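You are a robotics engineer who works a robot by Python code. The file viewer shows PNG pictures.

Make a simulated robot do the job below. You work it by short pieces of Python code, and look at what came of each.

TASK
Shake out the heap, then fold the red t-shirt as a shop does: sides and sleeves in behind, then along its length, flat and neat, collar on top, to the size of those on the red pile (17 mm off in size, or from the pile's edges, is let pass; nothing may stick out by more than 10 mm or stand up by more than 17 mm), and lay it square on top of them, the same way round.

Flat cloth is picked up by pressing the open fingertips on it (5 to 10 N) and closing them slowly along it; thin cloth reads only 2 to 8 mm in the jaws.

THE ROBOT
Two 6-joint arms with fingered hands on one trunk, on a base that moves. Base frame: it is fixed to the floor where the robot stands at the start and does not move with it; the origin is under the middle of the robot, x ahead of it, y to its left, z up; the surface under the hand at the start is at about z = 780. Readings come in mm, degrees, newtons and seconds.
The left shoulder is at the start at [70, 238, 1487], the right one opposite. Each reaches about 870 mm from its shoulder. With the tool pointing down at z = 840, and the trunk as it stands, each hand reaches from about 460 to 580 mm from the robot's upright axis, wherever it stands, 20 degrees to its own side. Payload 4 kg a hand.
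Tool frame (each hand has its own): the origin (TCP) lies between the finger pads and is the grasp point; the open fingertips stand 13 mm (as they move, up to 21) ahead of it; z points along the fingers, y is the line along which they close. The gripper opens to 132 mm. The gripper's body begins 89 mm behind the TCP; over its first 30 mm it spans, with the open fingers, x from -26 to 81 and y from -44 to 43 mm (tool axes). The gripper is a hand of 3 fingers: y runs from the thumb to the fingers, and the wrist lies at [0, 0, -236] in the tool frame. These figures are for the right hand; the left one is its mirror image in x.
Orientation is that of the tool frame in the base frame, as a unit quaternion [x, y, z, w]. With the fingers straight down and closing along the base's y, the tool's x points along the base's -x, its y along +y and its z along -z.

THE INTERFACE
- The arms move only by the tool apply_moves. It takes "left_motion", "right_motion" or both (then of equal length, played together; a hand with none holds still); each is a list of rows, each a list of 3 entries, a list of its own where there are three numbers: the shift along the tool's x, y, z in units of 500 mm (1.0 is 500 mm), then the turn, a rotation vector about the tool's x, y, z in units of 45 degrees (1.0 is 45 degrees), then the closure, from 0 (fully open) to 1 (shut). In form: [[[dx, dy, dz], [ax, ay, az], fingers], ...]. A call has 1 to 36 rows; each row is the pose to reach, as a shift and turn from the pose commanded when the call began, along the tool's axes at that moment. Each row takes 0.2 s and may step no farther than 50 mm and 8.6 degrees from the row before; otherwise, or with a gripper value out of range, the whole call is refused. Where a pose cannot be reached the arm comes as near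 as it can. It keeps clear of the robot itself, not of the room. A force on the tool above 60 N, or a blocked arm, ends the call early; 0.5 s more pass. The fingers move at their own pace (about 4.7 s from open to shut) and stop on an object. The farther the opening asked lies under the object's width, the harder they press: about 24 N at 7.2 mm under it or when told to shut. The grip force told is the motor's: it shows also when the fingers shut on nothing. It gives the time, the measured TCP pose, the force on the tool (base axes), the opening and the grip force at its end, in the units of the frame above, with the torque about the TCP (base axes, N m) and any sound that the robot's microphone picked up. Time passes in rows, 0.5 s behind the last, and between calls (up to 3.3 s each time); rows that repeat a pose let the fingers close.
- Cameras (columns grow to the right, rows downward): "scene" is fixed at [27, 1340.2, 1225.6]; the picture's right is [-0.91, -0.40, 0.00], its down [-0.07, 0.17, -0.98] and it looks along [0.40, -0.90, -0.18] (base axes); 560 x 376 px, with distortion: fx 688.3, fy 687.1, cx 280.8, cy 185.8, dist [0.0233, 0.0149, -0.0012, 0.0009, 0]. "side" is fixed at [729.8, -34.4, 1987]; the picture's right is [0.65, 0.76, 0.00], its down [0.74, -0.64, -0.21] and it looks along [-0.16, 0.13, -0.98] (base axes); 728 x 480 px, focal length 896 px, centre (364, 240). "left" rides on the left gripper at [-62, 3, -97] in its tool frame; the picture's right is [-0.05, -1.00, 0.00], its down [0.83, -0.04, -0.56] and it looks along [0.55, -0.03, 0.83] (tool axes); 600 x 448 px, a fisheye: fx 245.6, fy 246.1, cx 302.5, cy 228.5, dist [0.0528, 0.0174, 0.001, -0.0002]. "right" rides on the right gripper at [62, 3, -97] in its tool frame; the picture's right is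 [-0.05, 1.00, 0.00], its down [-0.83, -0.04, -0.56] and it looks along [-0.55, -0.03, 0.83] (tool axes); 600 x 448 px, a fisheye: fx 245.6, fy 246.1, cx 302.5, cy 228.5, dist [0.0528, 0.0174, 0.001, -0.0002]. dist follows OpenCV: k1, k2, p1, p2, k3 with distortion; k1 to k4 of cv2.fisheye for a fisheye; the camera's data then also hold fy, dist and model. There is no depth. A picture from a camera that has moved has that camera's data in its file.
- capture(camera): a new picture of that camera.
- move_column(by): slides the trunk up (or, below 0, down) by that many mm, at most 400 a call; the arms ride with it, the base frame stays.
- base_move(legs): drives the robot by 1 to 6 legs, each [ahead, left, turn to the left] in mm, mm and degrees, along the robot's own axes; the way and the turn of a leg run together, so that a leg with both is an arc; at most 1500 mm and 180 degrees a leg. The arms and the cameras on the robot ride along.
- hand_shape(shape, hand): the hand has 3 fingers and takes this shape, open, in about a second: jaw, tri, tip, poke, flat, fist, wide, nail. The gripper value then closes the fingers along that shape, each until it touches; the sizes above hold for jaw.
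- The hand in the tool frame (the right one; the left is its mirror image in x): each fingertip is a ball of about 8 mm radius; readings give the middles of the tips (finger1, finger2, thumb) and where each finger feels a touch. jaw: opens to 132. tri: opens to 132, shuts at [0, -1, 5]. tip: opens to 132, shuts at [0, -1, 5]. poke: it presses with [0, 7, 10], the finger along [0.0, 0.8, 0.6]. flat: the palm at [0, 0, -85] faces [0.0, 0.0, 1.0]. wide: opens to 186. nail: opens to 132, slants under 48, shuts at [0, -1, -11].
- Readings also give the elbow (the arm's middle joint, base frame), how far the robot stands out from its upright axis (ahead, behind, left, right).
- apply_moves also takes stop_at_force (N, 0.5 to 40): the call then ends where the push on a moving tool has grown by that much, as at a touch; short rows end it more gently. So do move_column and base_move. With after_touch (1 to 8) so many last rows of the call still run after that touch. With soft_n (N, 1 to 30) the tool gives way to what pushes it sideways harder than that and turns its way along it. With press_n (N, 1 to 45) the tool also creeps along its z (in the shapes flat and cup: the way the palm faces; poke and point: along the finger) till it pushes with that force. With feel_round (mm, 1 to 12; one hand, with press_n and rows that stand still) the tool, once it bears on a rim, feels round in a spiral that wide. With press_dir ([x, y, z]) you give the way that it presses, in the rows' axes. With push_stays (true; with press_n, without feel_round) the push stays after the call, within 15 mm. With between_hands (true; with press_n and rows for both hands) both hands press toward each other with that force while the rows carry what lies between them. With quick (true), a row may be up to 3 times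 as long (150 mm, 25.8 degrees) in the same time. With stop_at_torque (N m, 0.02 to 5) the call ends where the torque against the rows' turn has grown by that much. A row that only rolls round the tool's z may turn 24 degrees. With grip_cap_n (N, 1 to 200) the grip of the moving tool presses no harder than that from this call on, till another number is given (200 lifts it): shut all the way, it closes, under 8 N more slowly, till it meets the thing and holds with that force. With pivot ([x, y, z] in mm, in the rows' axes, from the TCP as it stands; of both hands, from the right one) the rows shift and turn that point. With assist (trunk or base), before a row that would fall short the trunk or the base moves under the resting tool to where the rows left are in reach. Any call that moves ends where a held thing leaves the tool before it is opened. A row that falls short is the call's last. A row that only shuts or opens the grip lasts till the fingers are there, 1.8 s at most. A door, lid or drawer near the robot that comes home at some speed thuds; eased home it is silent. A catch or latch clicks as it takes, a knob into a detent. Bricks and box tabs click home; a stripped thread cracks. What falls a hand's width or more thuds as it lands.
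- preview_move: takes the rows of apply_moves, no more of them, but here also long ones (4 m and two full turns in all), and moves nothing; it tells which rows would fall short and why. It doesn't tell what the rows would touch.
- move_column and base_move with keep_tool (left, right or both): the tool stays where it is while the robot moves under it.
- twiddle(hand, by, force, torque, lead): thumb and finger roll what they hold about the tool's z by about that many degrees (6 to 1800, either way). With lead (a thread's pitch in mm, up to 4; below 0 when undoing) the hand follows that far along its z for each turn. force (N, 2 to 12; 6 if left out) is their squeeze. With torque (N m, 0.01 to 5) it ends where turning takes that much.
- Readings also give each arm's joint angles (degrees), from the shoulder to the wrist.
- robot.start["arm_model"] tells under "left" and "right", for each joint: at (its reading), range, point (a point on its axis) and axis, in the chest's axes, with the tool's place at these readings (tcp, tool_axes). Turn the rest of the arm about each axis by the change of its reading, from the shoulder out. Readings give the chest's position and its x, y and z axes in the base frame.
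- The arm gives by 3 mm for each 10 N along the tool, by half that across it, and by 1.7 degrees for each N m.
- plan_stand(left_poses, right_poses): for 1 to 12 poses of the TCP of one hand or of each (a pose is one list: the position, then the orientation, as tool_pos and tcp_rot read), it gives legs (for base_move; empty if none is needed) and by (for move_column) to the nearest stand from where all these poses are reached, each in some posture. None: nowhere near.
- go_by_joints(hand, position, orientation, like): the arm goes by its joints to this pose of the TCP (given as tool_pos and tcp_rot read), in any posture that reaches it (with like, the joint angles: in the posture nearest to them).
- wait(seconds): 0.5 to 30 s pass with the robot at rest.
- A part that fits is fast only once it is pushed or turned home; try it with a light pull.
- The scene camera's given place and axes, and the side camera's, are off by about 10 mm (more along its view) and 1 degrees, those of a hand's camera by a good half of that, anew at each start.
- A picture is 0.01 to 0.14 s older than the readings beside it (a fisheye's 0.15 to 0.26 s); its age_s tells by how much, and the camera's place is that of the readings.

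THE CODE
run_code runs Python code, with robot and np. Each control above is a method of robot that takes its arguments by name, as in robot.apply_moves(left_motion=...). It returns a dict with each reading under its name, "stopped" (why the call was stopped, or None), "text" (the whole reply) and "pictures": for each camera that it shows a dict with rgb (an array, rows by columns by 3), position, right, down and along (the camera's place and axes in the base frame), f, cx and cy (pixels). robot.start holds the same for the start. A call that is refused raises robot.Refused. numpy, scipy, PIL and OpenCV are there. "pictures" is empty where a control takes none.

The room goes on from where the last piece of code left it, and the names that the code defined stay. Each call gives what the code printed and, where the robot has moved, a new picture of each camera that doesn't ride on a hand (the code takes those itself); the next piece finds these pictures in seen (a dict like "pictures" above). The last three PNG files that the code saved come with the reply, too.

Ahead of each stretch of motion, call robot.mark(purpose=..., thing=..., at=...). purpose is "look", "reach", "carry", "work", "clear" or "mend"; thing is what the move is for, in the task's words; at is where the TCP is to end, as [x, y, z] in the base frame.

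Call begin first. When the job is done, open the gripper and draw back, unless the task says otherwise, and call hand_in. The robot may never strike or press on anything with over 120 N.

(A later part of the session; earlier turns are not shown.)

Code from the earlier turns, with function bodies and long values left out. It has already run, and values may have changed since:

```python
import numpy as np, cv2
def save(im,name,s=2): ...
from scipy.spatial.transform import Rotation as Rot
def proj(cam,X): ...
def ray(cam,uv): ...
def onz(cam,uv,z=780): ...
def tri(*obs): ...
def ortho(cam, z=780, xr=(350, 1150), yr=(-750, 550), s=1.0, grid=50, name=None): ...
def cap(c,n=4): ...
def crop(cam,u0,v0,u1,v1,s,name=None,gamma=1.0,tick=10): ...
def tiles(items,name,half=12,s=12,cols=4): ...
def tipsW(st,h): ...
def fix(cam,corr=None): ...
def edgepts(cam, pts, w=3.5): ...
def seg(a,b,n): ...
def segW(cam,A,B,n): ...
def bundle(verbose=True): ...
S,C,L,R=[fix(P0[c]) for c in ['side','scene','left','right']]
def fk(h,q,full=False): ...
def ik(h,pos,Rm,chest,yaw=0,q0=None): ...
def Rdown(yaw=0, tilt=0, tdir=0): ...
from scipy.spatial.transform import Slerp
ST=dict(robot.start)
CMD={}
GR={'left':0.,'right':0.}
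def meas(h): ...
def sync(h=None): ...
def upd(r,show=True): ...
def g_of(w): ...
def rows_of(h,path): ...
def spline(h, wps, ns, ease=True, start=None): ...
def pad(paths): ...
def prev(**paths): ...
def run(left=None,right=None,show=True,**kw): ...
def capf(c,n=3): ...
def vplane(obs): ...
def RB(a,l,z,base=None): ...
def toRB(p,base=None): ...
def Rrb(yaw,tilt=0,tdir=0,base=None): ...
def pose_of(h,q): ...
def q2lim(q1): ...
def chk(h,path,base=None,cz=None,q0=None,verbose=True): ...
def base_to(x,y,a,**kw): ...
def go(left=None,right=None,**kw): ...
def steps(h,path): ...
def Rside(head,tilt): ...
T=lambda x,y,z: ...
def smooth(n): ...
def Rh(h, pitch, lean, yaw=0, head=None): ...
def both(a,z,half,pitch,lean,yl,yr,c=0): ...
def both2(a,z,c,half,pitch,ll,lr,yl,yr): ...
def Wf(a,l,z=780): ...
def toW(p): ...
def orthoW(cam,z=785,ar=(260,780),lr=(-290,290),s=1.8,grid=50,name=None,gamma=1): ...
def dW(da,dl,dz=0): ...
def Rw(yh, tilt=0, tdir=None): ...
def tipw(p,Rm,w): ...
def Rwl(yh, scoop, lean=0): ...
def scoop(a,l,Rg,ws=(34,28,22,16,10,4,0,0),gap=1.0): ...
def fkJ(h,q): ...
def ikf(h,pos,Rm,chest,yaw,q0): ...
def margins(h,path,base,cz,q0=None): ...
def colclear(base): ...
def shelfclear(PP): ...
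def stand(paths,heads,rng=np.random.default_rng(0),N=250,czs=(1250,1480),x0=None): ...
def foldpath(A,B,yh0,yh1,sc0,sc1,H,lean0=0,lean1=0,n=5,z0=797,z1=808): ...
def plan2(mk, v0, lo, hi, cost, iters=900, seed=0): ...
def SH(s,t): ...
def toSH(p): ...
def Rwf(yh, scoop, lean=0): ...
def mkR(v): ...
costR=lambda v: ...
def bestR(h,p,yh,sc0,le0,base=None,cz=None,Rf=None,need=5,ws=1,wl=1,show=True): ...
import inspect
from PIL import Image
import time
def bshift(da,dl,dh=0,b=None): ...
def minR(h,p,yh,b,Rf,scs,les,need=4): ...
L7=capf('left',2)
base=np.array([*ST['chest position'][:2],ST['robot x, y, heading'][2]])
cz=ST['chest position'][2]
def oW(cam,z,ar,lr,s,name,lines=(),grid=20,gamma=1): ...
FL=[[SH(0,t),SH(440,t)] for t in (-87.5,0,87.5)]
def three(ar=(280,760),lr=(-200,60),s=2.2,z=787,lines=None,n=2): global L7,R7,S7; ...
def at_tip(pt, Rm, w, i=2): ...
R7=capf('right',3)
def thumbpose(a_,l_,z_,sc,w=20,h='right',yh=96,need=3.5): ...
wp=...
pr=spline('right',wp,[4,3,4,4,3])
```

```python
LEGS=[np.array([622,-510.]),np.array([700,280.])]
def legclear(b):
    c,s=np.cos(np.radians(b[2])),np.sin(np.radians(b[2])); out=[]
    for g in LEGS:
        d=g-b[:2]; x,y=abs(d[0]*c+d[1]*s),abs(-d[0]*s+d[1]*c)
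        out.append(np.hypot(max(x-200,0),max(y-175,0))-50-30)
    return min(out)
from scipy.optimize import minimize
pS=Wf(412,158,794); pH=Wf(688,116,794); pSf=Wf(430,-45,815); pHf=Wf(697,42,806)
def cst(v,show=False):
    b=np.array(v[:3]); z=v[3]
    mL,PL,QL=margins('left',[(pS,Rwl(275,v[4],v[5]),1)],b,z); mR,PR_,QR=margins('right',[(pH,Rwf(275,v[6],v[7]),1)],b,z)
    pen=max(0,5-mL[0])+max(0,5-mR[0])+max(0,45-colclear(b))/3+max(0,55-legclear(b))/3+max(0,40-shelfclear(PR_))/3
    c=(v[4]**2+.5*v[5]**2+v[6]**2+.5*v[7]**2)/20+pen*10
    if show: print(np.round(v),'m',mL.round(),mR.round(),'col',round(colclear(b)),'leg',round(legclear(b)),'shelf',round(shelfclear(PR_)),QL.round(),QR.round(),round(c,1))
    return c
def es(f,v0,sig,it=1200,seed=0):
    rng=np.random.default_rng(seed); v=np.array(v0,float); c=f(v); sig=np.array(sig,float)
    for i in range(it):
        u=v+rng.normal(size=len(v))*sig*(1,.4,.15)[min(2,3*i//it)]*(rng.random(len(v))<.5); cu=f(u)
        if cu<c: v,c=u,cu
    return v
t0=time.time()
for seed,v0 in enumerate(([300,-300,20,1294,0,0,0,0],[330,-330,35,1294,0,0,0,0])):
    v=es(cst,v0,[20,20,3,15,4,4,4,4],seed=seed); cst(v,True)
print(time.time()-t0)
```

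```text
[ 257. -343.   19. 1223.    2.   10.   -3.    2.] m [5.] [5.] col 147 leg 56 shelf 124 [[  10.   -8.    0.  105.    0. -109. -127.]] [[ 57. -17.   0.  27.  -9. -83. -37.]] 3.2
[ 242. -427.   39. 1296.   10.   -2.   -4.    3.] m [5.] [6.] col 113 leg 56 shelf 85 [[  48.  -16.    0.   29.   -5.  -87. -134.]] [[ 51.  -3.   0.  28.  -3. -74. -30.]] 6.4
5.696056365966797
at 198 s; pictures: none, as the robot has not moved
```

```python
def cst2(v,show=False):
    b=np.array(v[:3]); z=v[3]; d=dW(v[8],v[9]); b2=np.array([b[0]+d[0],b[1]+d[1],b[2]])
    up=Wf(416-v[8]*.3,52-v[9]/2,860)
    mL,PL,QL=margins('left',[(pS,Rwl(275,v[4],v[5]),1),(up,Rwl(275,v[14],v[15]),1)],b,z)
    Rmid=Rwf(275,v[12],v[13]); pm=Wf(693,75,826)
    mR,PR_,QR=margins('right',[(pH,Rwf(275,v[6],v[7]),1),(pm,Rmid,1)],b,z)
    mL2,PL2,QL2=margins('left',[(pSf,Rwl(275,v[10],v[11]),1)],b2,z); mR2,PR2,QR2=margins('right',[(pm,Rmid,1),(pHf,Rmid,1)],b2,z)
    pen=sum(np.maximum(0,5-m).sum() for m in (mL,mR,mL2,mR2))+sum(max(0,45-colclear(x))+max(0,55-legclear(x)) for x in (b,b2))/3+max(0,40-shelfclear(PR_))/3+max(0,40-shelfclear(PR2))/3
    c=(v[4]**2+.5*v[5]**2+v[6]**2+.5*v[7]**2)/20+(max(v[10]+10,0)**2*.3+.3*v[11]**2+.15*(v[12]+20)**2+.3*v[13]**2+.1*v[14]**2+.1*v[15]**2)/20+(v[8]/15)**2+(max(0,-v[9]-150)/15)**2+pen*10
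    if show: print(np.round(v).astype(int).tolist(),b2.round(),'m',mL.round(),mR.round(),mL2.round(),mR2.round(),'col',round(colclear(b)),round(colclear(b2)),'leg',round(legclear(b)),round(legclear(b2)),'shelf',round(shelfclear(PR_)),round(shelfclear(PR2)),round(c,1))
    return c
VV=[]
for seed,v0 in enumerate(([257,-343,19,1240,2,10,-3,2,0,-130,20,15,-30,5,15,15],[250,-400,32,1294,5,5,-3,2,0,-130,20,10,-30,5,15,15])):
    v=es(cst2,v0,[15,15,3,15,3,3,3,3,10,15,4,4,4,4,4,4],it=2400,seed=seed); cst2(v,True); VV.append(v)
```

```text
[258, -335, 17, 1257, 1, 7, -8, 2, 9, -115, 20, 16, -29, 0, 17, 22] [ 219. -444.   17.] m [6. 6.] [5. 8.] [5.] [6. 7.] col 153 181 leg 59 87 shelf 106 49 26.1
[223, -418, 33, 1243, 7, 7, -5, 10, 0, -155, 20, -6, -34, 21, 20, 21] [ 160. -560.   33.] m [5. 5.] [ 5. 19.] [5.] [ 5. 21.] col 146 194 leg 66 138 shelf 87 40 33.3
at 198 s; pictures: none, as the robot has not moved
```

```python
v=VV[0].copy()
def cst3(u,show=False): u=u.copy(); u[3]=1293.7; return cst2(u,show)
v2=es(cst3,v,[10,10,2,0,3,3,3,3,8,10,3,3,3,3,3,3],it=1500); cst3(v2,True); cst2(v,True)
```

```text
[266, -328, 17, 1294, 1, 9, -9, 2, 4, -118, 20, 16, -30, 2, 17, 27] [ 223. -437.   17.] m [ 6. 18.] [5. 7.] [5.] [5. 7.] col 144 177 leg 55 80 shelf 107 51 29.5
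[258, -335, 17, 1257, 1, 7, -8, 2, 9, -115, 20, 16, -29, 0, 17, 22] [ 219. -444.   17.] m [6. 6.] [5. 8.] [5.] [6. 7.] col 153 181 leg 59 87 shelf 106 49 26.1
at 198 s; pictures: none, as the robot has not moved
```

```python
B1=np.array([264,-330,17.]); 
def carry_pose(p,Rm,bfrom,bto):
    Rz=Rot.from_euler('z',bto[2]-bfrom[2],degrees=True).as_matrix()
    d=np.array(p,float)-[bfrom[0],bfrom[1],0]
    return Rz@d+[bto[0],bto[1],0],Rz@Rm
bnow=np.array(ST['robot x, y, heading'])
hl=(Wf(430,165,895),Rwl(275,1,14)); hr=(Wf(690,110,880),Rwf(275,-16,4))
print(margins('left',[(*hl,1)],B1,cz)[0],margins('right',[(*hr,1)],B1,cz)[0])
tl_=carry_pose(*hl,B1,bnow); tr_=carry_pose(*hr,B1,bnow)
print(toW(tl_[0]),toW(tr_[0]))
pl=spline('left',[(*tl_,g_of(36))],[11])
pr=spline('right',[(Wf(420,20,885),Rwl(88,36,-18),g_of(24)),(*tr_,g_of(30))],[3,10])
print(margins('left',pl,base,cz)[0].round(),margins('right',pr,base,cz)[0].round())
prev(left=pl,right=pr)
def arc(b0,b1,n=10):
    th=np.radians(b1[2]-b0[2]); d=b1[:2]-b0[:2]
    if abs(th)<1e-4: return [b0+(b1-b0)*f for f in np.linspace(0,1,n+1)]
    R2=lambda t:np.array([[np.cos(t),-np.sin(t)],[np.sin(t),np.cos(t)]])
    c=np.linalg.solve(np.eye(2)-R2(th),b1[:2]-R2(th)@b0[:2])
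    return [np.array([*(c+R2(th*f)@(b0[:2]-c)),b0[2]+np.degrees(th)*f]) for f in np.linspace(0,1,n+1)]
for b in arc(bnow,B1,8):
    print(b.round(),round(colclear(b)),round(legclear(b)),toW(carry_pose(*hl,B1,b)[0]).round(),toW(carry_pose(*hr,B1,b)[0]).round())
```

```text
[4.49557422] [-8.07612442]
[571.24698242 183.74546788] [626.75350945 -76.14686647]
[6. 6. 6. 6. 6. 6. 5. 5. 6. 5. 4.] [  4.   2.  -2.  -5.  -8. -12. -17. -21. -22. -21. -17. -12. -10.]
left 13 max step (20.8, 7.4)
right 13 max step (31.9, 7.9)
right hand would fall short: row 3, 4, 5, 6, 7, 8, 9, 10, 11, 12, 13 (row 3: the arm would meet the robot's body; short by 4.0 mm and 1.0 degrees; the last pose is in reach with the trunk moved by 150.0 mm; with assist the robot looks for a place from which the rows are in reach)
left fingertips at the last pose, as now bent (base frame): [[786.0, -58.0, 887.0], [788.0, -81.0, 894.0], [834.0, -65.0, 891.0]]
right fingertips at the last pose, as now bent (base frame): [[773.0, -313.0, 880.0], [775.0, -337.0, 882.0], [739.0, -329.0, 871.0]]
[368. 183. -49.] 50 60 [571. 184.] [627. -76.]
[323. 130. -41.] 106 105 [554. 191.] [646. -59.]
[286.  71. -32.] 154 146 [535. 195.] [662. -39.]
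[258.   8. -24.] 194 190 [517. 196.] [676. -16.]
[240. -58. -16.] 225 235 [498. 195.] [686.   8.]
[ 231. -127.   -8.] 245 203 [479. 191.] [693.  33.]
[ 232. -196.    0.] 228 155 [462. 185.] [695.  58.]
[ 243. -264.    9.] 192 106 [445. 176.] [695.  84.]
[ 264. -330.   17.] 147 56 [430. 165.] [690. 110.]
at 198 s; pictures: scene, side
```

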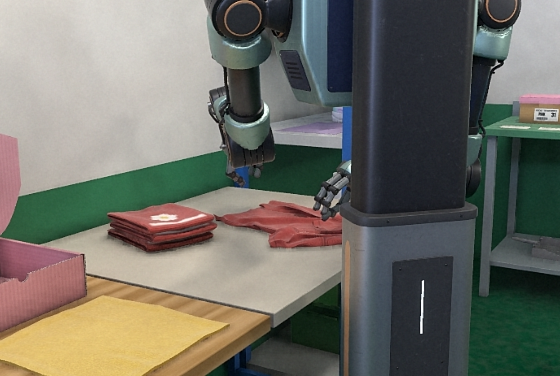

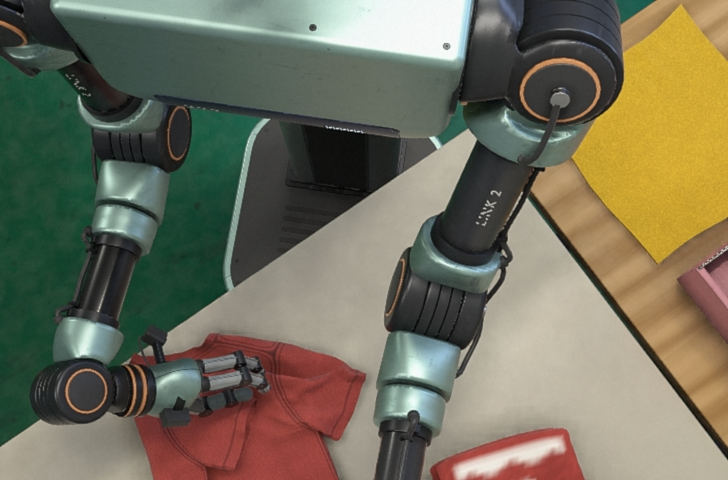

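```python
def bcur(): return np.array([*ST['chest position'][:2],ST['robot x, y, heading'][2]])
def fkW(h,q,b,z):
    a,Rm,J,P_=fkJ(h,q); Rz=Rot.from_euler('z',b[2],degrees=True).as_matrix(); return Rz@a+[b[0],b[1],z],Rz@Rm
def jpath(h,p1,R1_,g1,n,lift=0,start=None,b=None,z=None):
    b=bcur() if b is None else b; z=z or ST['chest position'][2]
    p0,R0_,g0=start if start is not None else (*CMD[h],GR[h])
    q0=margins(h,[(p0,R0_,1)],b,z)[2][0]; q1=margins(h,[(p1,R1_,1)],b,z)[2][0]
    t=np.arange(1,n+1,dtype=float); a=min(2.,n/3); vv=n/(n-a); t=np.where(t<a,vv*t*t/(2*a),np.where(t>n-a,n-vv*(n-t)**2/(2*a),vv*(t-a/2)))/n
    out=[]
    for i,f in enumerate(t):
        p,Rm=fkW(h,q0+(q1-q0)*f,b,z); out.append((p+[0,0,lift*np.sin(np.pi*f**.7)],Rm,g0+(g1-g0)*(i+1)/n))
    out[-1]=(np.array(p1,float),R1_,g1)
    return out
hr=(Wf(685,75,875),Rwf(275,-20,4)); print(margins('right',[(*hr,1)],B1,cz)[0])
tr_=carry_pose(*hr,B1,bnow)
pr=jpath('right',*tr_,g_of(30),13,lift=12)
print(margins('right',pr,base,cz)[0].round(),[(toW(p[0]).round().tolist(),round(p[0][2])) for p in pr])
prev(left=pl,right=pr)
```

```text
[-8.78280728]
[  4.   2.  -1.  -3.  -5.  -8.  -9. -10. -10. -10. -10. -10. -11.] [([391.0, 46.0], 846), ([407.0, 37.0], 847), ([427.0, 25.0], 847), ([447.0, 13.0], 847), ([467.0, 1.0], 847), ([486.0, -11.0], 848), ([505.0, -24.0], 849), ([523.0, -36.0], 852), ([541.0, -49.0], 855), ([559.0, -61.0], 860), ([576.0, -74.0], 867), ([589.0, -83.0], 873), ([593.0, -86.0], 875)]
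left 13 max step (20.8, 7.4)
right 13 max step (23.5, 7.4)
right hand would fall short: row 4, 5, 6, 7, 8, 9, 10, 11, 12, 13 (row 4: the arm would meet the robot's body; short by 23.0 mm and 7.0 degrees; the last pose is in reach with the trunk moved by 150.0 mm; with assist the robot looks for a place from which the rows are in reach)
left fingertips at the last pose, as now bent (base frame): [[786.0, -58.0, 887.0], [788.0, -81.0, 894.0], [834.0, -65.0, 891.0]]
right fingertips at the last pose, as now bent (base frame): [[738.0, -308.0, 876.0], [740.0, -332.0, 878.0], [704.0, -324.0, 865.0]]
at 198 s; pictures: scene, side
```

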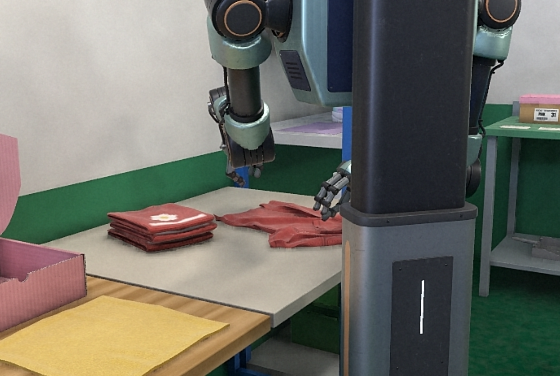

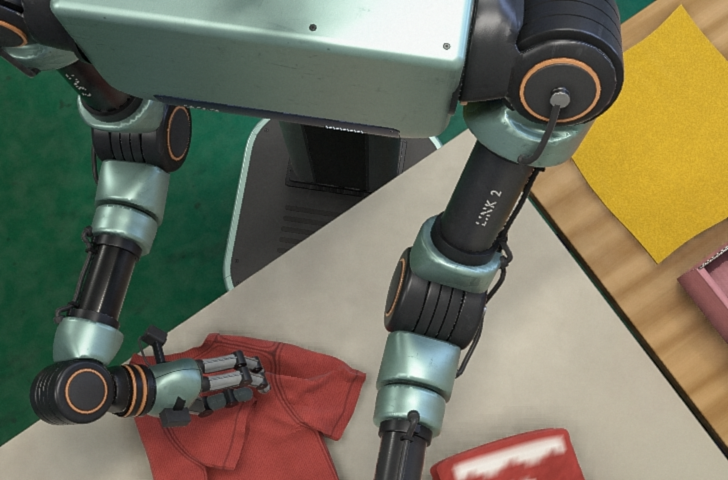

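```python
for p in (Wf(690,110,860),Wf(700,80,860),Wf(715,80,870),Wf(715,50,870)):
    print(toW(p).round(),p[2],[(sc,le,int(margins('right',[(p,Rwf(275,sc,le),1)],B1,cz)[0][0])) for sc in (-10,-20,-30) for le in (5,-5,-12)])
print(margins('right',[(pH,Rwf(275,-9,2),1)],B1,cz))
```

```text
[690. 110.] 860.0 [(-10, 5, -8), (-10, -5, 10), (-10, -12, -9), (-20, 5, -8), (-20, -5, 9), (-20, -12, 21), (-30, 5, -4), (-30, -5, 11), (-30, -12, 21)]
[700.  80.] 860.0 [(-10, 5, -5), (-10, -5, 12), (-10, -12, 14), (-20, 5, -3), (-20, -5, 13), (-20, -12, 24), (-30, 5, 3), (-30, -5, 17), (-30, -12, 27)]
[715.  80.] 870.0 [(-10, 5, 0), (-10, -5, 18), (-10, -12, 9), (-20, 5, 3), (-20, -5, 20), (-20, -12, 25), (-30, 5, 9), (-30, -5, 23), (-30, -12, 28)]
[715.  50.] 870.0 [(-10, 5, 0), (-10, -5, 18), (-10, -12, 17), (-20, 5, 5), (-20, -5, 21), (-20, -12, 20), (-30, 5, 14), (-30, -5, 27), (-30, -12, 25)]
(array([1.48339452]), array([[[ 376.25587849, -471.77442556, 1294.3       ],
        [ 396.68059846, -538.51924726, 1294.20206689],
        [ 619.00390952, -375.3317421 , 1128.2080805 ],
        [ 693.24006573, -321.54406816, 1076.44024064],
        [ 869.36972695, -209.35442754, 1027.40273484],
        [ 873.89775727, -201.7248437 ,  973.1225691 ]]]), array([[ 51.7501326 , -16.49740144,   0.        ,  23.48339452,
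         -6.00566978, -68.51885223, -40.24106987]]))
at 198 s; pictures: none, as the robot has not moved
```

```python
B1=np.array([268,-324,17.]); print(legclear(B1),margins('right',[(pH,Rwf(275,-8,2),1)],B1,cz)[0],margins('left',[(pS,Rwl(275,1,9),1)],B1,cz)[0])
hl=(Wf(432,170,890),Rwl(275,2,16)); hr=(Wf(695,105,865),Rwf(275,-16,-5))
tl_=carry_pose(*hl,B1,bnow); tr_=carry_pose(*hr,B1,bnow)
pl=jpath('left',*tl_,g_of(36),12); pr=jpath('right',*tr_,g_of(30),12,lift=25)
print(margins('left',pl,base,cz)[0].round(),margins('right',pr,base,cz)[0].round(),[round(p[0][2]) for p in pr])
robot.mark(purpose='reach',thing='left sleeve and left hem corner of the red t-shirt',at=Wf(412,158,794).round().tolist())
r=go(left=pl,right=pr)
r=base_to(*B1)
base=bcur(); cz=ST['chest position'][2]
print(toW(meas('left')[0]),toW(meas('right')[0]))
three(lr=(-140,220),s=1.7)
```

```text
55.63335710165509 [4.6619902] [4.23034451]
[6. 6. 6. 6. 6. 6. 6. 7. 8. 9. 7. 6.] [ 3.  2. -0. -2. -2. -1.  1.  2.  4.  6.  8.  9.] [849, 852, 854, 853, 853, 852, 852, 853, 855, 859, 863, 865]
Traceback (most recent call last):
  File "code108", line 8, in <module>
    r=go(left=pl,right=pr)
  File "code24", line 5, in go
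    if 'every row is in reach' not in tx: raise RuntimeError(tx)
                                          ^^^^^^^^^^^^^^^^^^^^^^
RuntimeError: right hand would fall short: row 4, 5, 6, 7, 8, 9, 10, 11, 12 (row 4: the arm would meet the robot's body; short by 25.0 mm and 7.0 degrees; another posture of the arm reaches the last pose; with assist the robot looks for a place from which the rows are in reach)
left fingertips at the last pose, as now bent (base frame): [[784.0, -59.0, 882.0], [786.0, -82.0, 890.0], [831.0, -66.0, 886.0]]
right fingertips at the last pose, as now bent (base frame): [[761.0, -317.0, 867.0], [763.0, -341.0, 865.0], [726.0, -332.0, 856.0]]
at 198 s; pictures: scene, side
```

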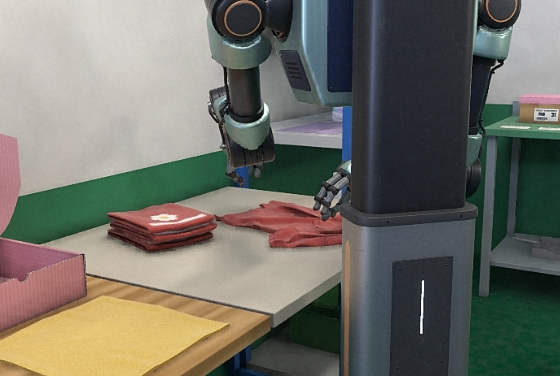

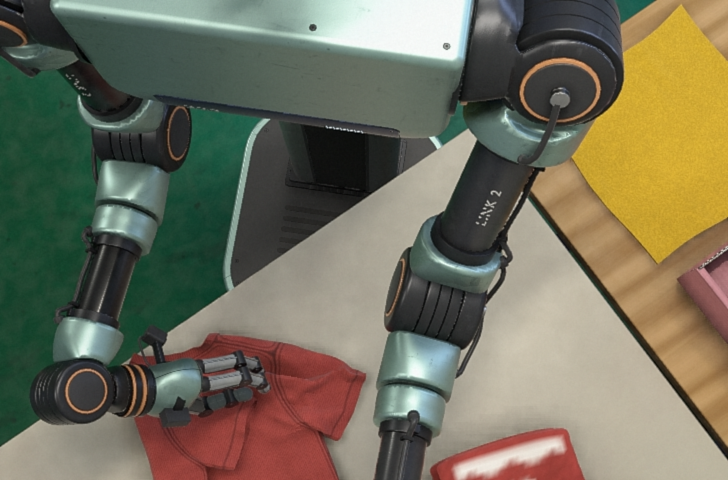

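```python
def jpath(h,p1,R1_,g1,n,lift=0,start=None,b=None,z=None,need=5):
    b=bcur() if b is None else b; z=z or ST['chest position'][2]
    p0,R0_,g0=start if start is not None else (*CMD[h],GR[h])
    q0=margins(h,[(p0,R0_,1)],b,z)[2][0]; q1=margins(h,[(p1,R1_,1)],b,z)[2][0]
    t=np.arange(1,n+1,dtype=float); a=min(2.,n/3); vv=n/(n-a); t=np.where(t<a,vv*t*t/(2*a),np.where(t>n-a,n-vv*(n-t)**2/(2*a),vv*(t-a/2)))/n
    for bow in range(0,12):
        out=[]
        for i,f in enumerate(t):
            q=q0+(q1-q0)*f; q[1]+=bow*np.sin(np.pi*f)
            p,Rm=fkW(h,q,b,z); out.append((p+[0,0,lift*np.sin(np.pi*f**.7)],Rm,g0+(g1-g0)*(i+1)/n))
        out[-1]=(np.array(p1,float),R1_,g1)
        m=margins(h,out,b,z)[0]
        if m[1:-1].min()>=min(need,m[-1]-.5,m[0]-.5): break
    return out
pr=jpath('right',*tr_,g_of(30),12,lift=25)
print(margins('right',pr,base,cz)[0].round(),[round(p[0][2]) for p in pr])
r=go(left=pl,right=pr)
r=base_to(*B1)
base=bcur(); cz=ST['chest position'][2]
print(toW(meas('left')[0]),toW(meas('right')[0]))
three(lr=(-140,220),s=1.7)
```

```text
[ 4.  5.  5.  6.  7.  9. 10. 10. 10.  9.  9.  9.] [848, 849, 848, 845, 844, 843, 844, 846, 850, 857, 863, 865]
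Traceback (most recent call last):
  File "code109", line 18, in <module>
    r=go(left=pl,right=pr)
  File "code24", line 6, in go
    return run(left=left,right=right,**kw)
  File "code10", line 56, in run
    r=robot.apply_moves(**{h+'_motion':rows_of(h,p) for h,p in paths.items()},**kw); upd(r,show)
Refused: row 3 steps farther than a row can; nothing moved
at 198 s; pictures: scene, side
```

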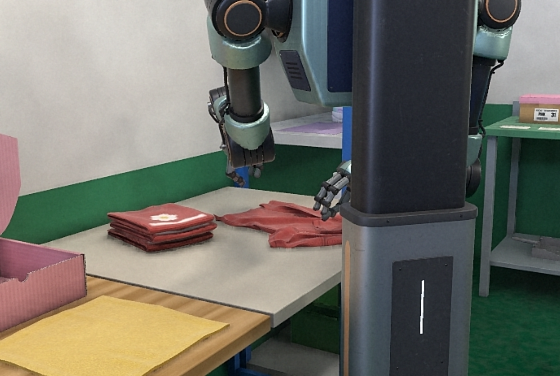

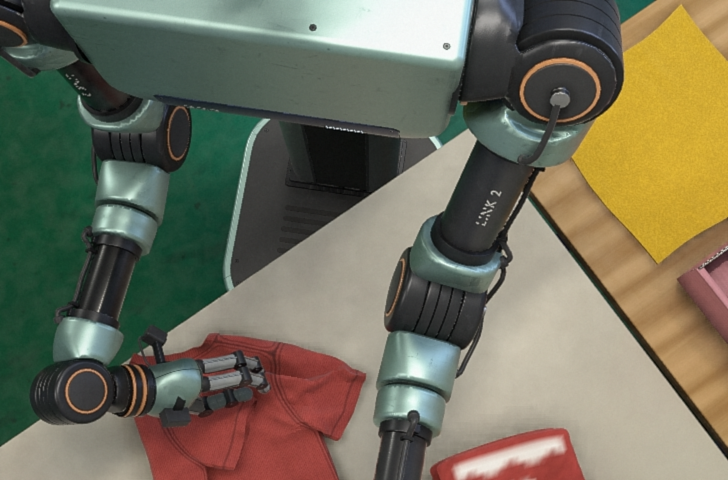

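```python
pl=jpath('left',*tl_,g_of(36),14); pr=jpath('right',*tr_,g_of(30),14,lift=35)
print(steps.__doc__, margins('right',pr,base,cz)[0].round(),[round(p[0][2]) for p in pr])
prev(left=pl,right=pr)
r=go(left=pl,right=pr)
r=base_to(*B1)
base=bcur(); cz=ST['chest position'][2]
print(toW(meas('left')[0]),toW(meas('right')[0]))
three(lr=(-140,220),s=1.7)
```

```text
None [ 4.  4.  5.  5.  5.  7.  8.  9. 10. 10.  9.  9.  9.  9.] [850, 854, 856, 856, 855, 853, 852, 852, 852, 853, 856, 860, 864, 865]
left 14 max step (16.8, 5.6)
right 14 max step (26.2, 7.5)
every row is in reach
left fingertips at the last pose, as now bent (base frame): [[784.0, -59.0, 882.0], [786.0, -82.0, 890.0], [831.0, -66.0, 886.0]]
right fingertips at the last pose, as now bent (base frame): [[761.0, -317.0, 867.0], [763.0, -341.0, 865.0], [726.0, -332.0, 856.0]]
t 200.9 stopped: None base [367.5, 182.7, -49.0] chest [368.7, 180.1, 1293.7]
  left [807.6, -66.8, 890.3] F [-0.4, 0.8, -0.4] w 33.1 gf 0.0 q [7, -6, 0, 114, 5, -109, -124]
  right [744.6, -331.4, 865.2] F [-0.5, 0.6, -0.2] w 28.1 gf 0.0 q [41, -14, 0, 56, 5, -90, -45]
t 204.3 stopped: None base [265.0, -311.1, 16.3] chest [269.1, -308.5, 1293.7]
  left [677.6, -13.8, 890.4] F [-0.9, 0.2, -0.2] w 33.1 gf 0.0 q [7, -6, 0, 114, 5, -109, -124]
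  right [890.8, -181.9, 865.6] F [-0.8, 0.0, -0.1] w 28.1 gf 0.1 q [41, -14, 0, 56, 5, -90, -45]
[428.84908571 180.17000773] [691.63577187 111.94239177]
at 204 s; pictures: scene, side, o.png, hands.png
```

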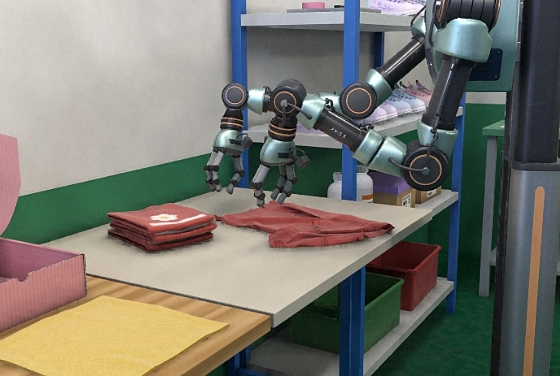

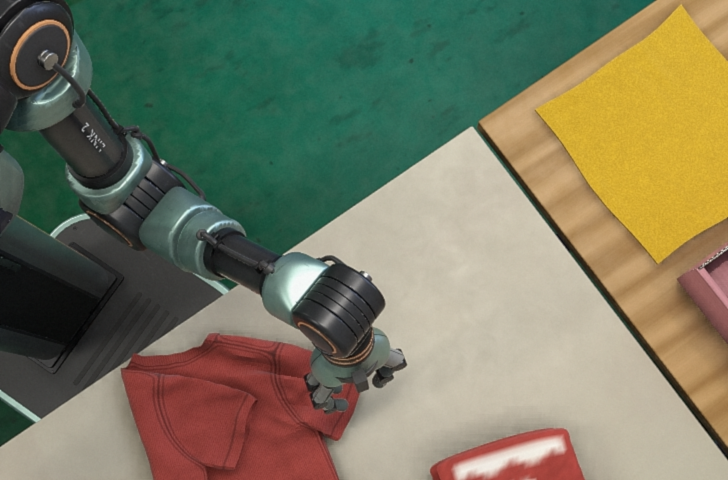

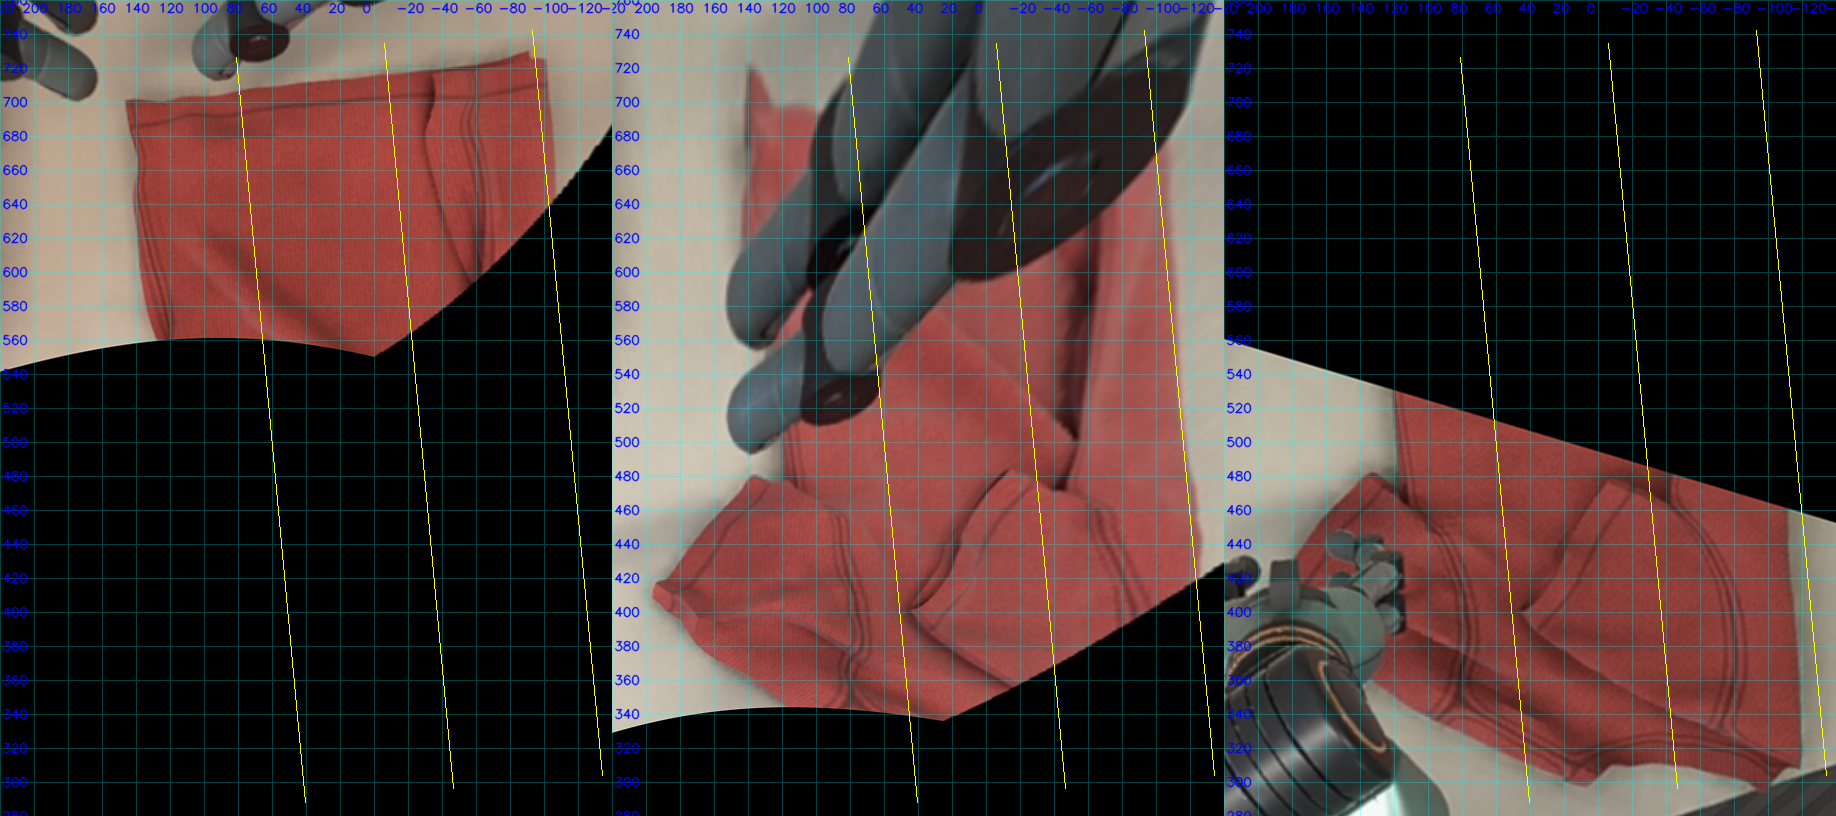

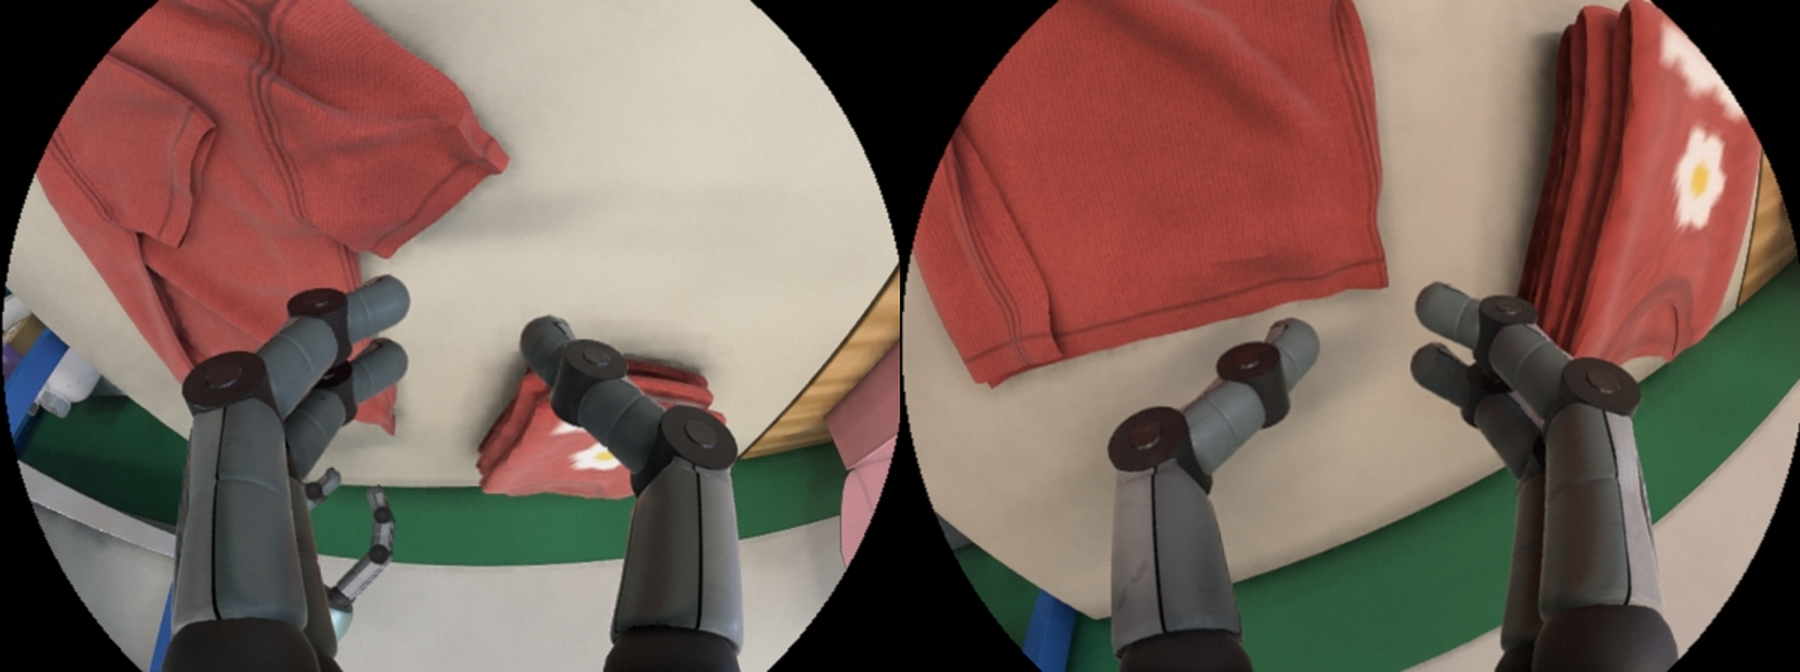

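```python
for z_ in (cz,1260):
  print('cz',z_)
  for sc in (0,-3,-6):
    print(' R',sc,[(le,int(margins('right',[(Wf(680,116,794),Rwf(275,sc,le),1)],base,z_)[0][0]),int(margins('right',[(Wf(680,106,794),Rwf(275,sc,le),1)],base,z_)[0][0])) for le in (-3,0,2,4,7)])
  for sc in (0,3,6):
    print(' L',sc,[(le,int(margins('left',[(Wf(413,162,794),Rwl(275,sc,le),1)],base,z_)[0][0]),int(margins('left',[(Wf(413,150,794),Rwl(275,sc,le),1)],base,z_)[0][0])) for le in (0,3,6,9,12)])
oW(L7,790,(340,500),(60,220),6,'a.png',FL,grid=10); oW(R7,790,(620,740),(60,180),7,'b.png',FL,grid=10)
```

```text
cz 1293.7
 R 0 [(-3, -41, -28), (0, -30, -13), (2, -11, -2), (4, -12, -1), (7, -3, -7)]
 R -3 [(-3, -27, -11), (0, -12, 4), (2, 0, 0), (4, -1, -4), (7, -7, -10)]
 R -6 [(-3, -7, 6), (0, 4, 2), (2, 0, -1), (4, -4, -5), (7, -9, -11)]
 L 0 [(0, -10, -16), (3, -8, -14), (6, -5, -12), (9, -2, -9), (12, 0, -6)]
 L 3 [(0, -4, -10), (3, -1, -7), (6, 1, -5), (9, 4, -2), (12, 7, 1)]
 L 6 [(0, 1, -3), (3, 4, -1), (6, 7, 1), (9, 10, 4), (12, 14, 8)]
cz 1260
 R 0 [(-3, -12, 0), (0, -1, 1), (2, 0, -2), (4, -4, -7), (7, -10, -13)]
 R -3 [(-3, 2, 5), (0, 1, 0), (2, -2, -4), (4, -7, -8), (7, -12, -14)]
 R -6 [(-3, 5, 3), (0, 0, -2), (2, -4, -6), (4, -8, -9), (7, -14, -15)]
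 L 0 [(0, -14, -20), (3, -11, -18), (6, -8, -16), (9, -5, -13), (12, -2, -9)]
 L 3 [(0, -7, -13), (3, -4, -11), (6, -1, -8), (9, 1, -5), (12, 5, -1)]
 L 6 [(0, 0, -6), (3, 2, -4), (6, 5, -1), (9, 8, 2), (12, 11, 5)]
at 204 s; pictures: a.png, b.png
```

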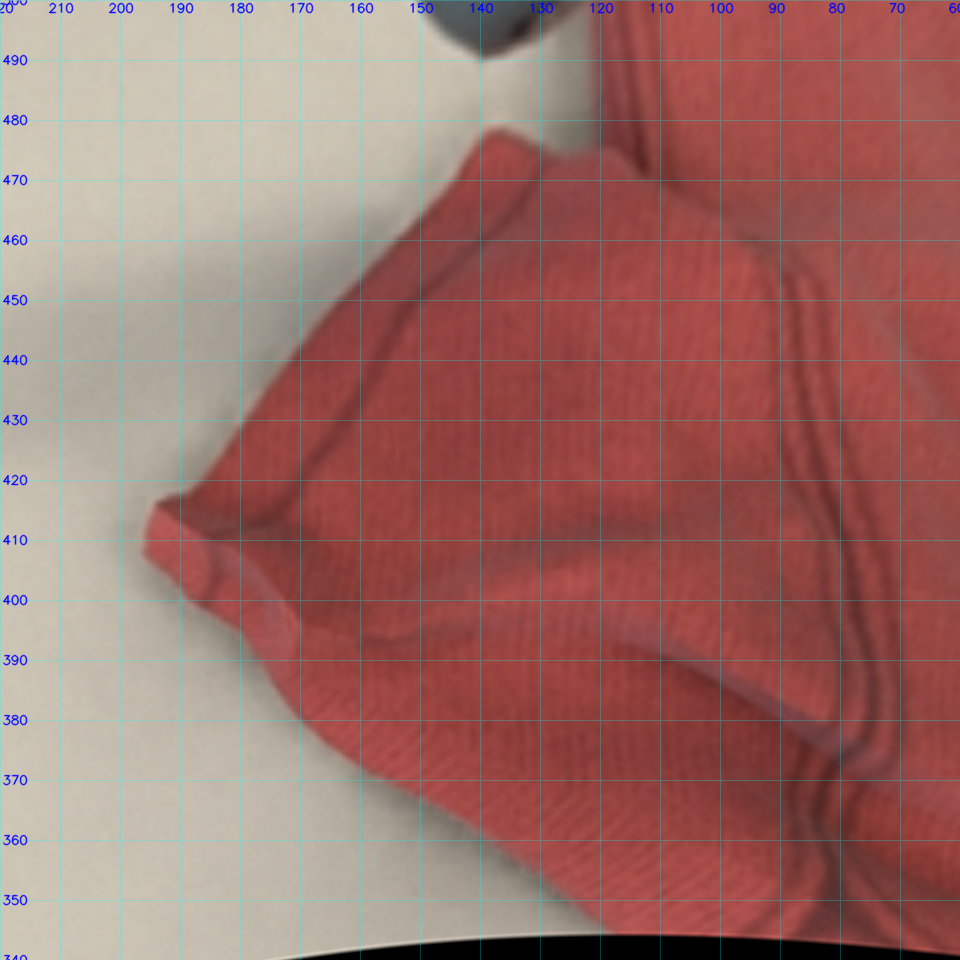

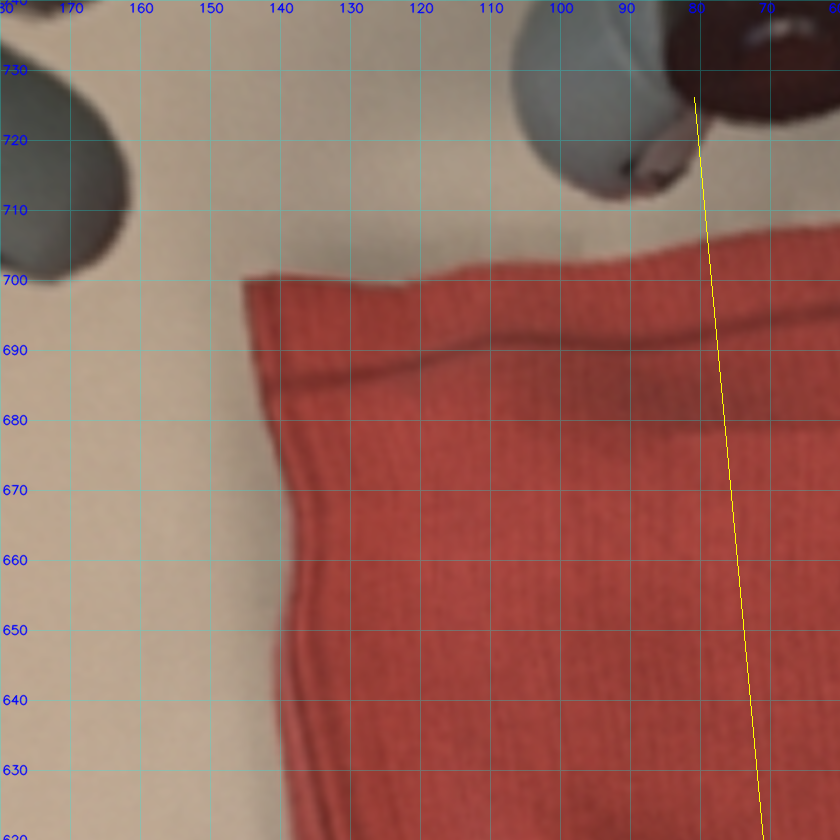

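```python
def lev(Rm,w):
    t=tipw((0,0,0),Rm,w); return t[2,2]-t[:2,2].min()   # thumb above lower finger
for dz,db in ((-30,(0,0,0)),(-50,(0,0,0)),(-70,(0,0,0)),(-90,(0,0,0)),(0,(10,25,0)),(0,(0,-10,4)),(0,(10,-30,8))):
    b=base+db; z_=cz+dz; bR=[];bL=[]
    for yh in (275,260):
      for sc in np.arange(-8,3,1.):
        for le in range(-12,9,2):
            Rm=Rwf(yh,sc,le)
            if abs(lev(Rm,28))<1.6: bR.append((round(margins('right',[(Wf(680,116,794),Rm,1),(Wf(680,108,794),Rm,1)],b,z_)[0].min(),1),yh,sc,le))
    for yh in (275,290):
      for sc in np.arange(0,10,1.):
        for le in range(0,17,2):
            Rm=Rwl(yh,sc,le)
            if abs(lev(Rm,34))<1.6: bL.append((round(margins('left',[(Wf(413,164,794),Rm,1),(Wf(413,155,794),Rm,1)],b,z_)[0].min(),1),yh,sc,le))
    print(dz,db,max(bR),max(bL),round(legclear(b)))
```

```text
-30 (0, 0, 0) (np.float64(4.8), 260, np.float64(-4.0), -4) (np.float64(14.5), 275, np.float64(6.0), 16) 63
-50 (0, 0, 0) (np.float64(9.0), 260, np.float64(-5.0), -8) (np.float64(12.1), 275, np.float64(6.0), 16) 63
-70 (0, 0, 0) (np.float64(13.9), 260, np.float64(-6.0), -12) (np.float64(8.9), 275, np.float64(5.0), 16) 63
-90 (0, 0, 0) (np.float64(13.6), 260, np.float64(-4.0), -12) (np.float64(5.7), 275, np.float64(4.0), 16) 63
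0 (10, 25, 0) (np.float64(11.5), 260, np.float64(-5.0), -8) (np.float64(0.7), 275, np.float64(6.0), 16) 73
0 (0, -10, 4) (np.float64(7.9), 275, np.float64(-3.0), 0) (np.float64(5.2), 275, np.float64(6.0), 16) 62
0 (10, -30, 8) (np.float64(16.0), 260, np.float64(-5.0), -8) (np.float64(1.9), 275, np.float64(6.0), 16) 49
at 204 s; pictures: none, as the robot has not moved
```

```python
def cst4(u,show=False):
    u=u.copy(); u[:3]=base; u[3]=1249; u[4:8]=[5,13,-5,-6]; return cst2(u,show)
v4=es(cst4,VV[0],[0,0,0,0,0,0,0,0,8,10,3,3,3,3,3,3],it=900); cst4(v4,True)
print([margins(h,[(*CMD[h],1)],base,1249)[0] for h in ('left','right')])
print([margins(h,[(CMD[h][0]-[0,0,45],CMD[h][1],1)],base,1249)[0] for h in ('left','right')], tipw(*CMD['right'],28)[:,2]-45, tipw(*CMD['left'],33)[:,2]-45)
```

```text
[269, -308, 16, 1249, 5, 13, -5, -6, 4, -132, 21, 17, -24, 0, 10, 22] [ 220. -431.   16.] m [9. 5.] [-0.  6.] [5.] [5. 5.] col 145 183 leg 63 85 shelf 127 60 84.0
[array([-1.44523062]), array([7.33543829])]
[array([6.56320449]), array([8.69559003])] [821.3068763  823.34487103 810.84103675] [838.51929866 845.21338501 841.12739227]
at 204 s; pictures: none, as the robot has not moved
```

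```python
r=upd(robot.move_column(by=-45)); sync(); base=bcur(); cz=ST['chest position'][2]
RR_=Rwf(262,-4,-6); RL_=Rwl(275,4,12)
# outer fingers on the very edge of the hem corner; left thumb on the sleeve's hem by the tip
tR=tipw((0,0,0),RR_,28); pRg=Wf(677,138,790)-tR[:2].mean(0); pRg[2]=780+8+5-tR[:,2].min()
tL=tipw((0,0,0),RL_,33); pLg=Wf(416,188,790)-tL[2]; pLg[2]=780+8+5-tL[:,2].min()
print(toW(pRg),pRg[2],[toW(t).round() for t in tipw(pRg,RR_,28)],lev(RR_,28)); print(toW(pLg),pLg[2],[toW(t).round() for t in tipw(pLg,RL_,33)],lev(RL_,33))
pr=spline('right',[(pRg+[0,0,14],Rwf(265,-7,-6),g_of(28)),(pRg,RR_,g_of(28))],[3,4])
pl=spline('left',[(pLg+[0,0,20],Rwl(275,4,13),g_of(33)),(pLg,RL_,g_of(33))],[3,4])
print(margins('left',pl,base,cz)[0].round(),margins('right',pr,base,cz)[0].round())
r=go(left=pl,right=pr)
def hands(n=2,name='hands.png'):
    global L7,R7
    L7=capf('left',n); R7=capf('right',n)
    Image.fromarray(np.hstack([L7['rgb'],R7['rgb']]).astype(np.uint8)).resize((1800,672),Image.LANCZOS).save(name)
hands()
```

```text
t 205.5 stopped: None base [265.2, -311.3, 16.3] chest [269.4, -309.7, 1248.7]
  left [678.3, -14.4, 846.0] F [-1.0, 0.2, -0.1] w 33.1 gf 0.0 q [7, -6, 0, 114, 5, -109, -124]
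  right [890.5, -182.7, 820.3] F [-0.7, -0.1, -0.4] w 28.1 gf 0.0 q [41, -14, 0, 56, 5, -90, -45]
[674.20777623 115.91334338] 798.1671672751473 [array([689., 136.]), array([665., 140.]), array([671.,  94.])] -0.9746144014737297
[417.08292928 162.81177473] 798.2526728258497 [array([408., 137.]), array([432., 139.]), array([416., 188.])] -0.038477687504286706
[7. 7. 7. 7. 7. 7. 7.] [7. 3. 2. 3. 4. 5. 5.]
t 208.0 stopped: None base [265.1, -311.3, 16.3] chest [269.5, -309.7, 1248.8]
  left [659.4, -25.6, 798.0] F [-0.7, -0.2, 1.6] w 32.2 gf 0.2 q [4, -8, 0, 109, 3, -106, -124]
  right [876.8, -171.7, 798.2] F [-0.5, 0.0, 0.7] w 26.9 gf 0.1 q [49, -17, 0, 38, -4, -88, -29]
at 208 s; pictures: scene, side, hands.png
```

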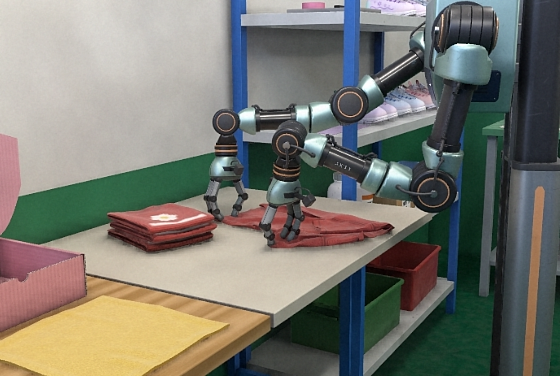

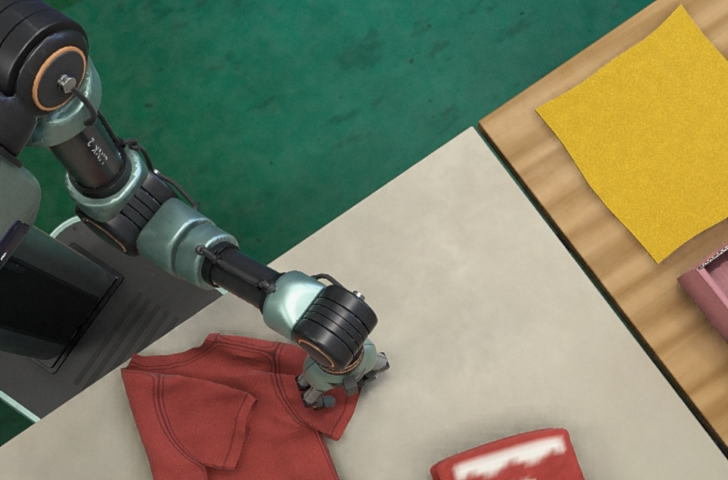

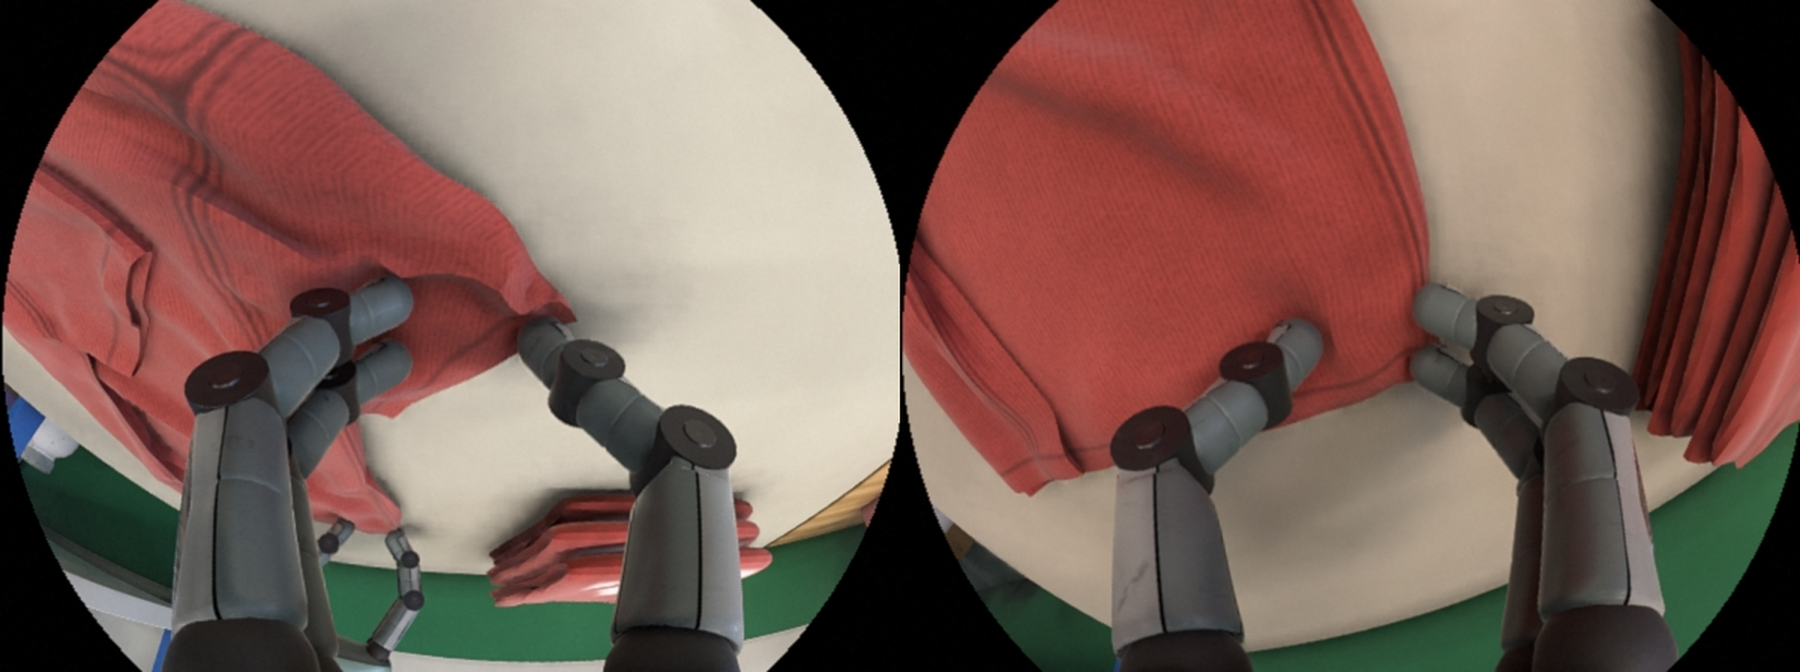

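```python
def pinchrows(h,w0,shift,R1_=None,n=9,pre=3,post=2):
    p0,R0_=CMD[h]; R1_=R0_ if R1_ is None else R1_; sl=Slerp([0,1],Rot.from_matrix([R0_,R1_]))
    path=[(p0.copy(),R0_,GR[h])]*pre
    for i in range(n):
        f=(i+1)/n; w=w0*(1-f); path.append((p0+shift*f,sl(f).as_matrix(),g_of(w) if w>0.1 else 1.0))
    return path+[path[-1]]*post
pl=pinchrows('left',32,dW(1,-9),Rwl(275,7,12)); pr=pinchrows('right',27,dW(-1,-8),Rwf(262,-4,-7))
print(margins('left',pl,base,cz)[0].round(),margins('right',pr,base,cz)[0].round())
r=go(left=pl,right=pr,press_n=6)
print(ST['left_fingertips'],ST['right_fingertips'],toW(meas('left')[0]),toW(meas('right')[0]))
hands()
```

```text
[7. 7. 7. 7. 7. 7. 8. 8. 8. 8. 8. 8. 8. 8.] [5. 5. 5. 5. 5. 5. 5. 5. 5. 5. 5. 5. 5. 5.]
t 211.0 stopped: None base [265.2, -311.3, 16.3] chest [268.3, -309.7, 1248.8]
  left [657.7, -34.3, 794.3] F [-1.3, 1.4, 6.5] w 6.7 gf 23.7 q [4, -7, 0, 108, 6, -106, -123]
  right [872.6, -176.7, 794.1] F [-0.5, 1.5, 7.3] w 7.4 gf 23.9 q [47, -17, 0, 41, -3, -89, -30]
[[-11.7, 4.6, 2.1], [12.2, 4.6, 1.7], [-0.4, -5.5, 0.9]] [[11.5, 8.1, 2.9], [-12.3, 7.0, 3.1], [0.5, -5.3, 1.2]] [418.86732952 153.40016381] [672.88058423 109.38838772]
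at 212 s; pictures: scene, side, hands.png
```

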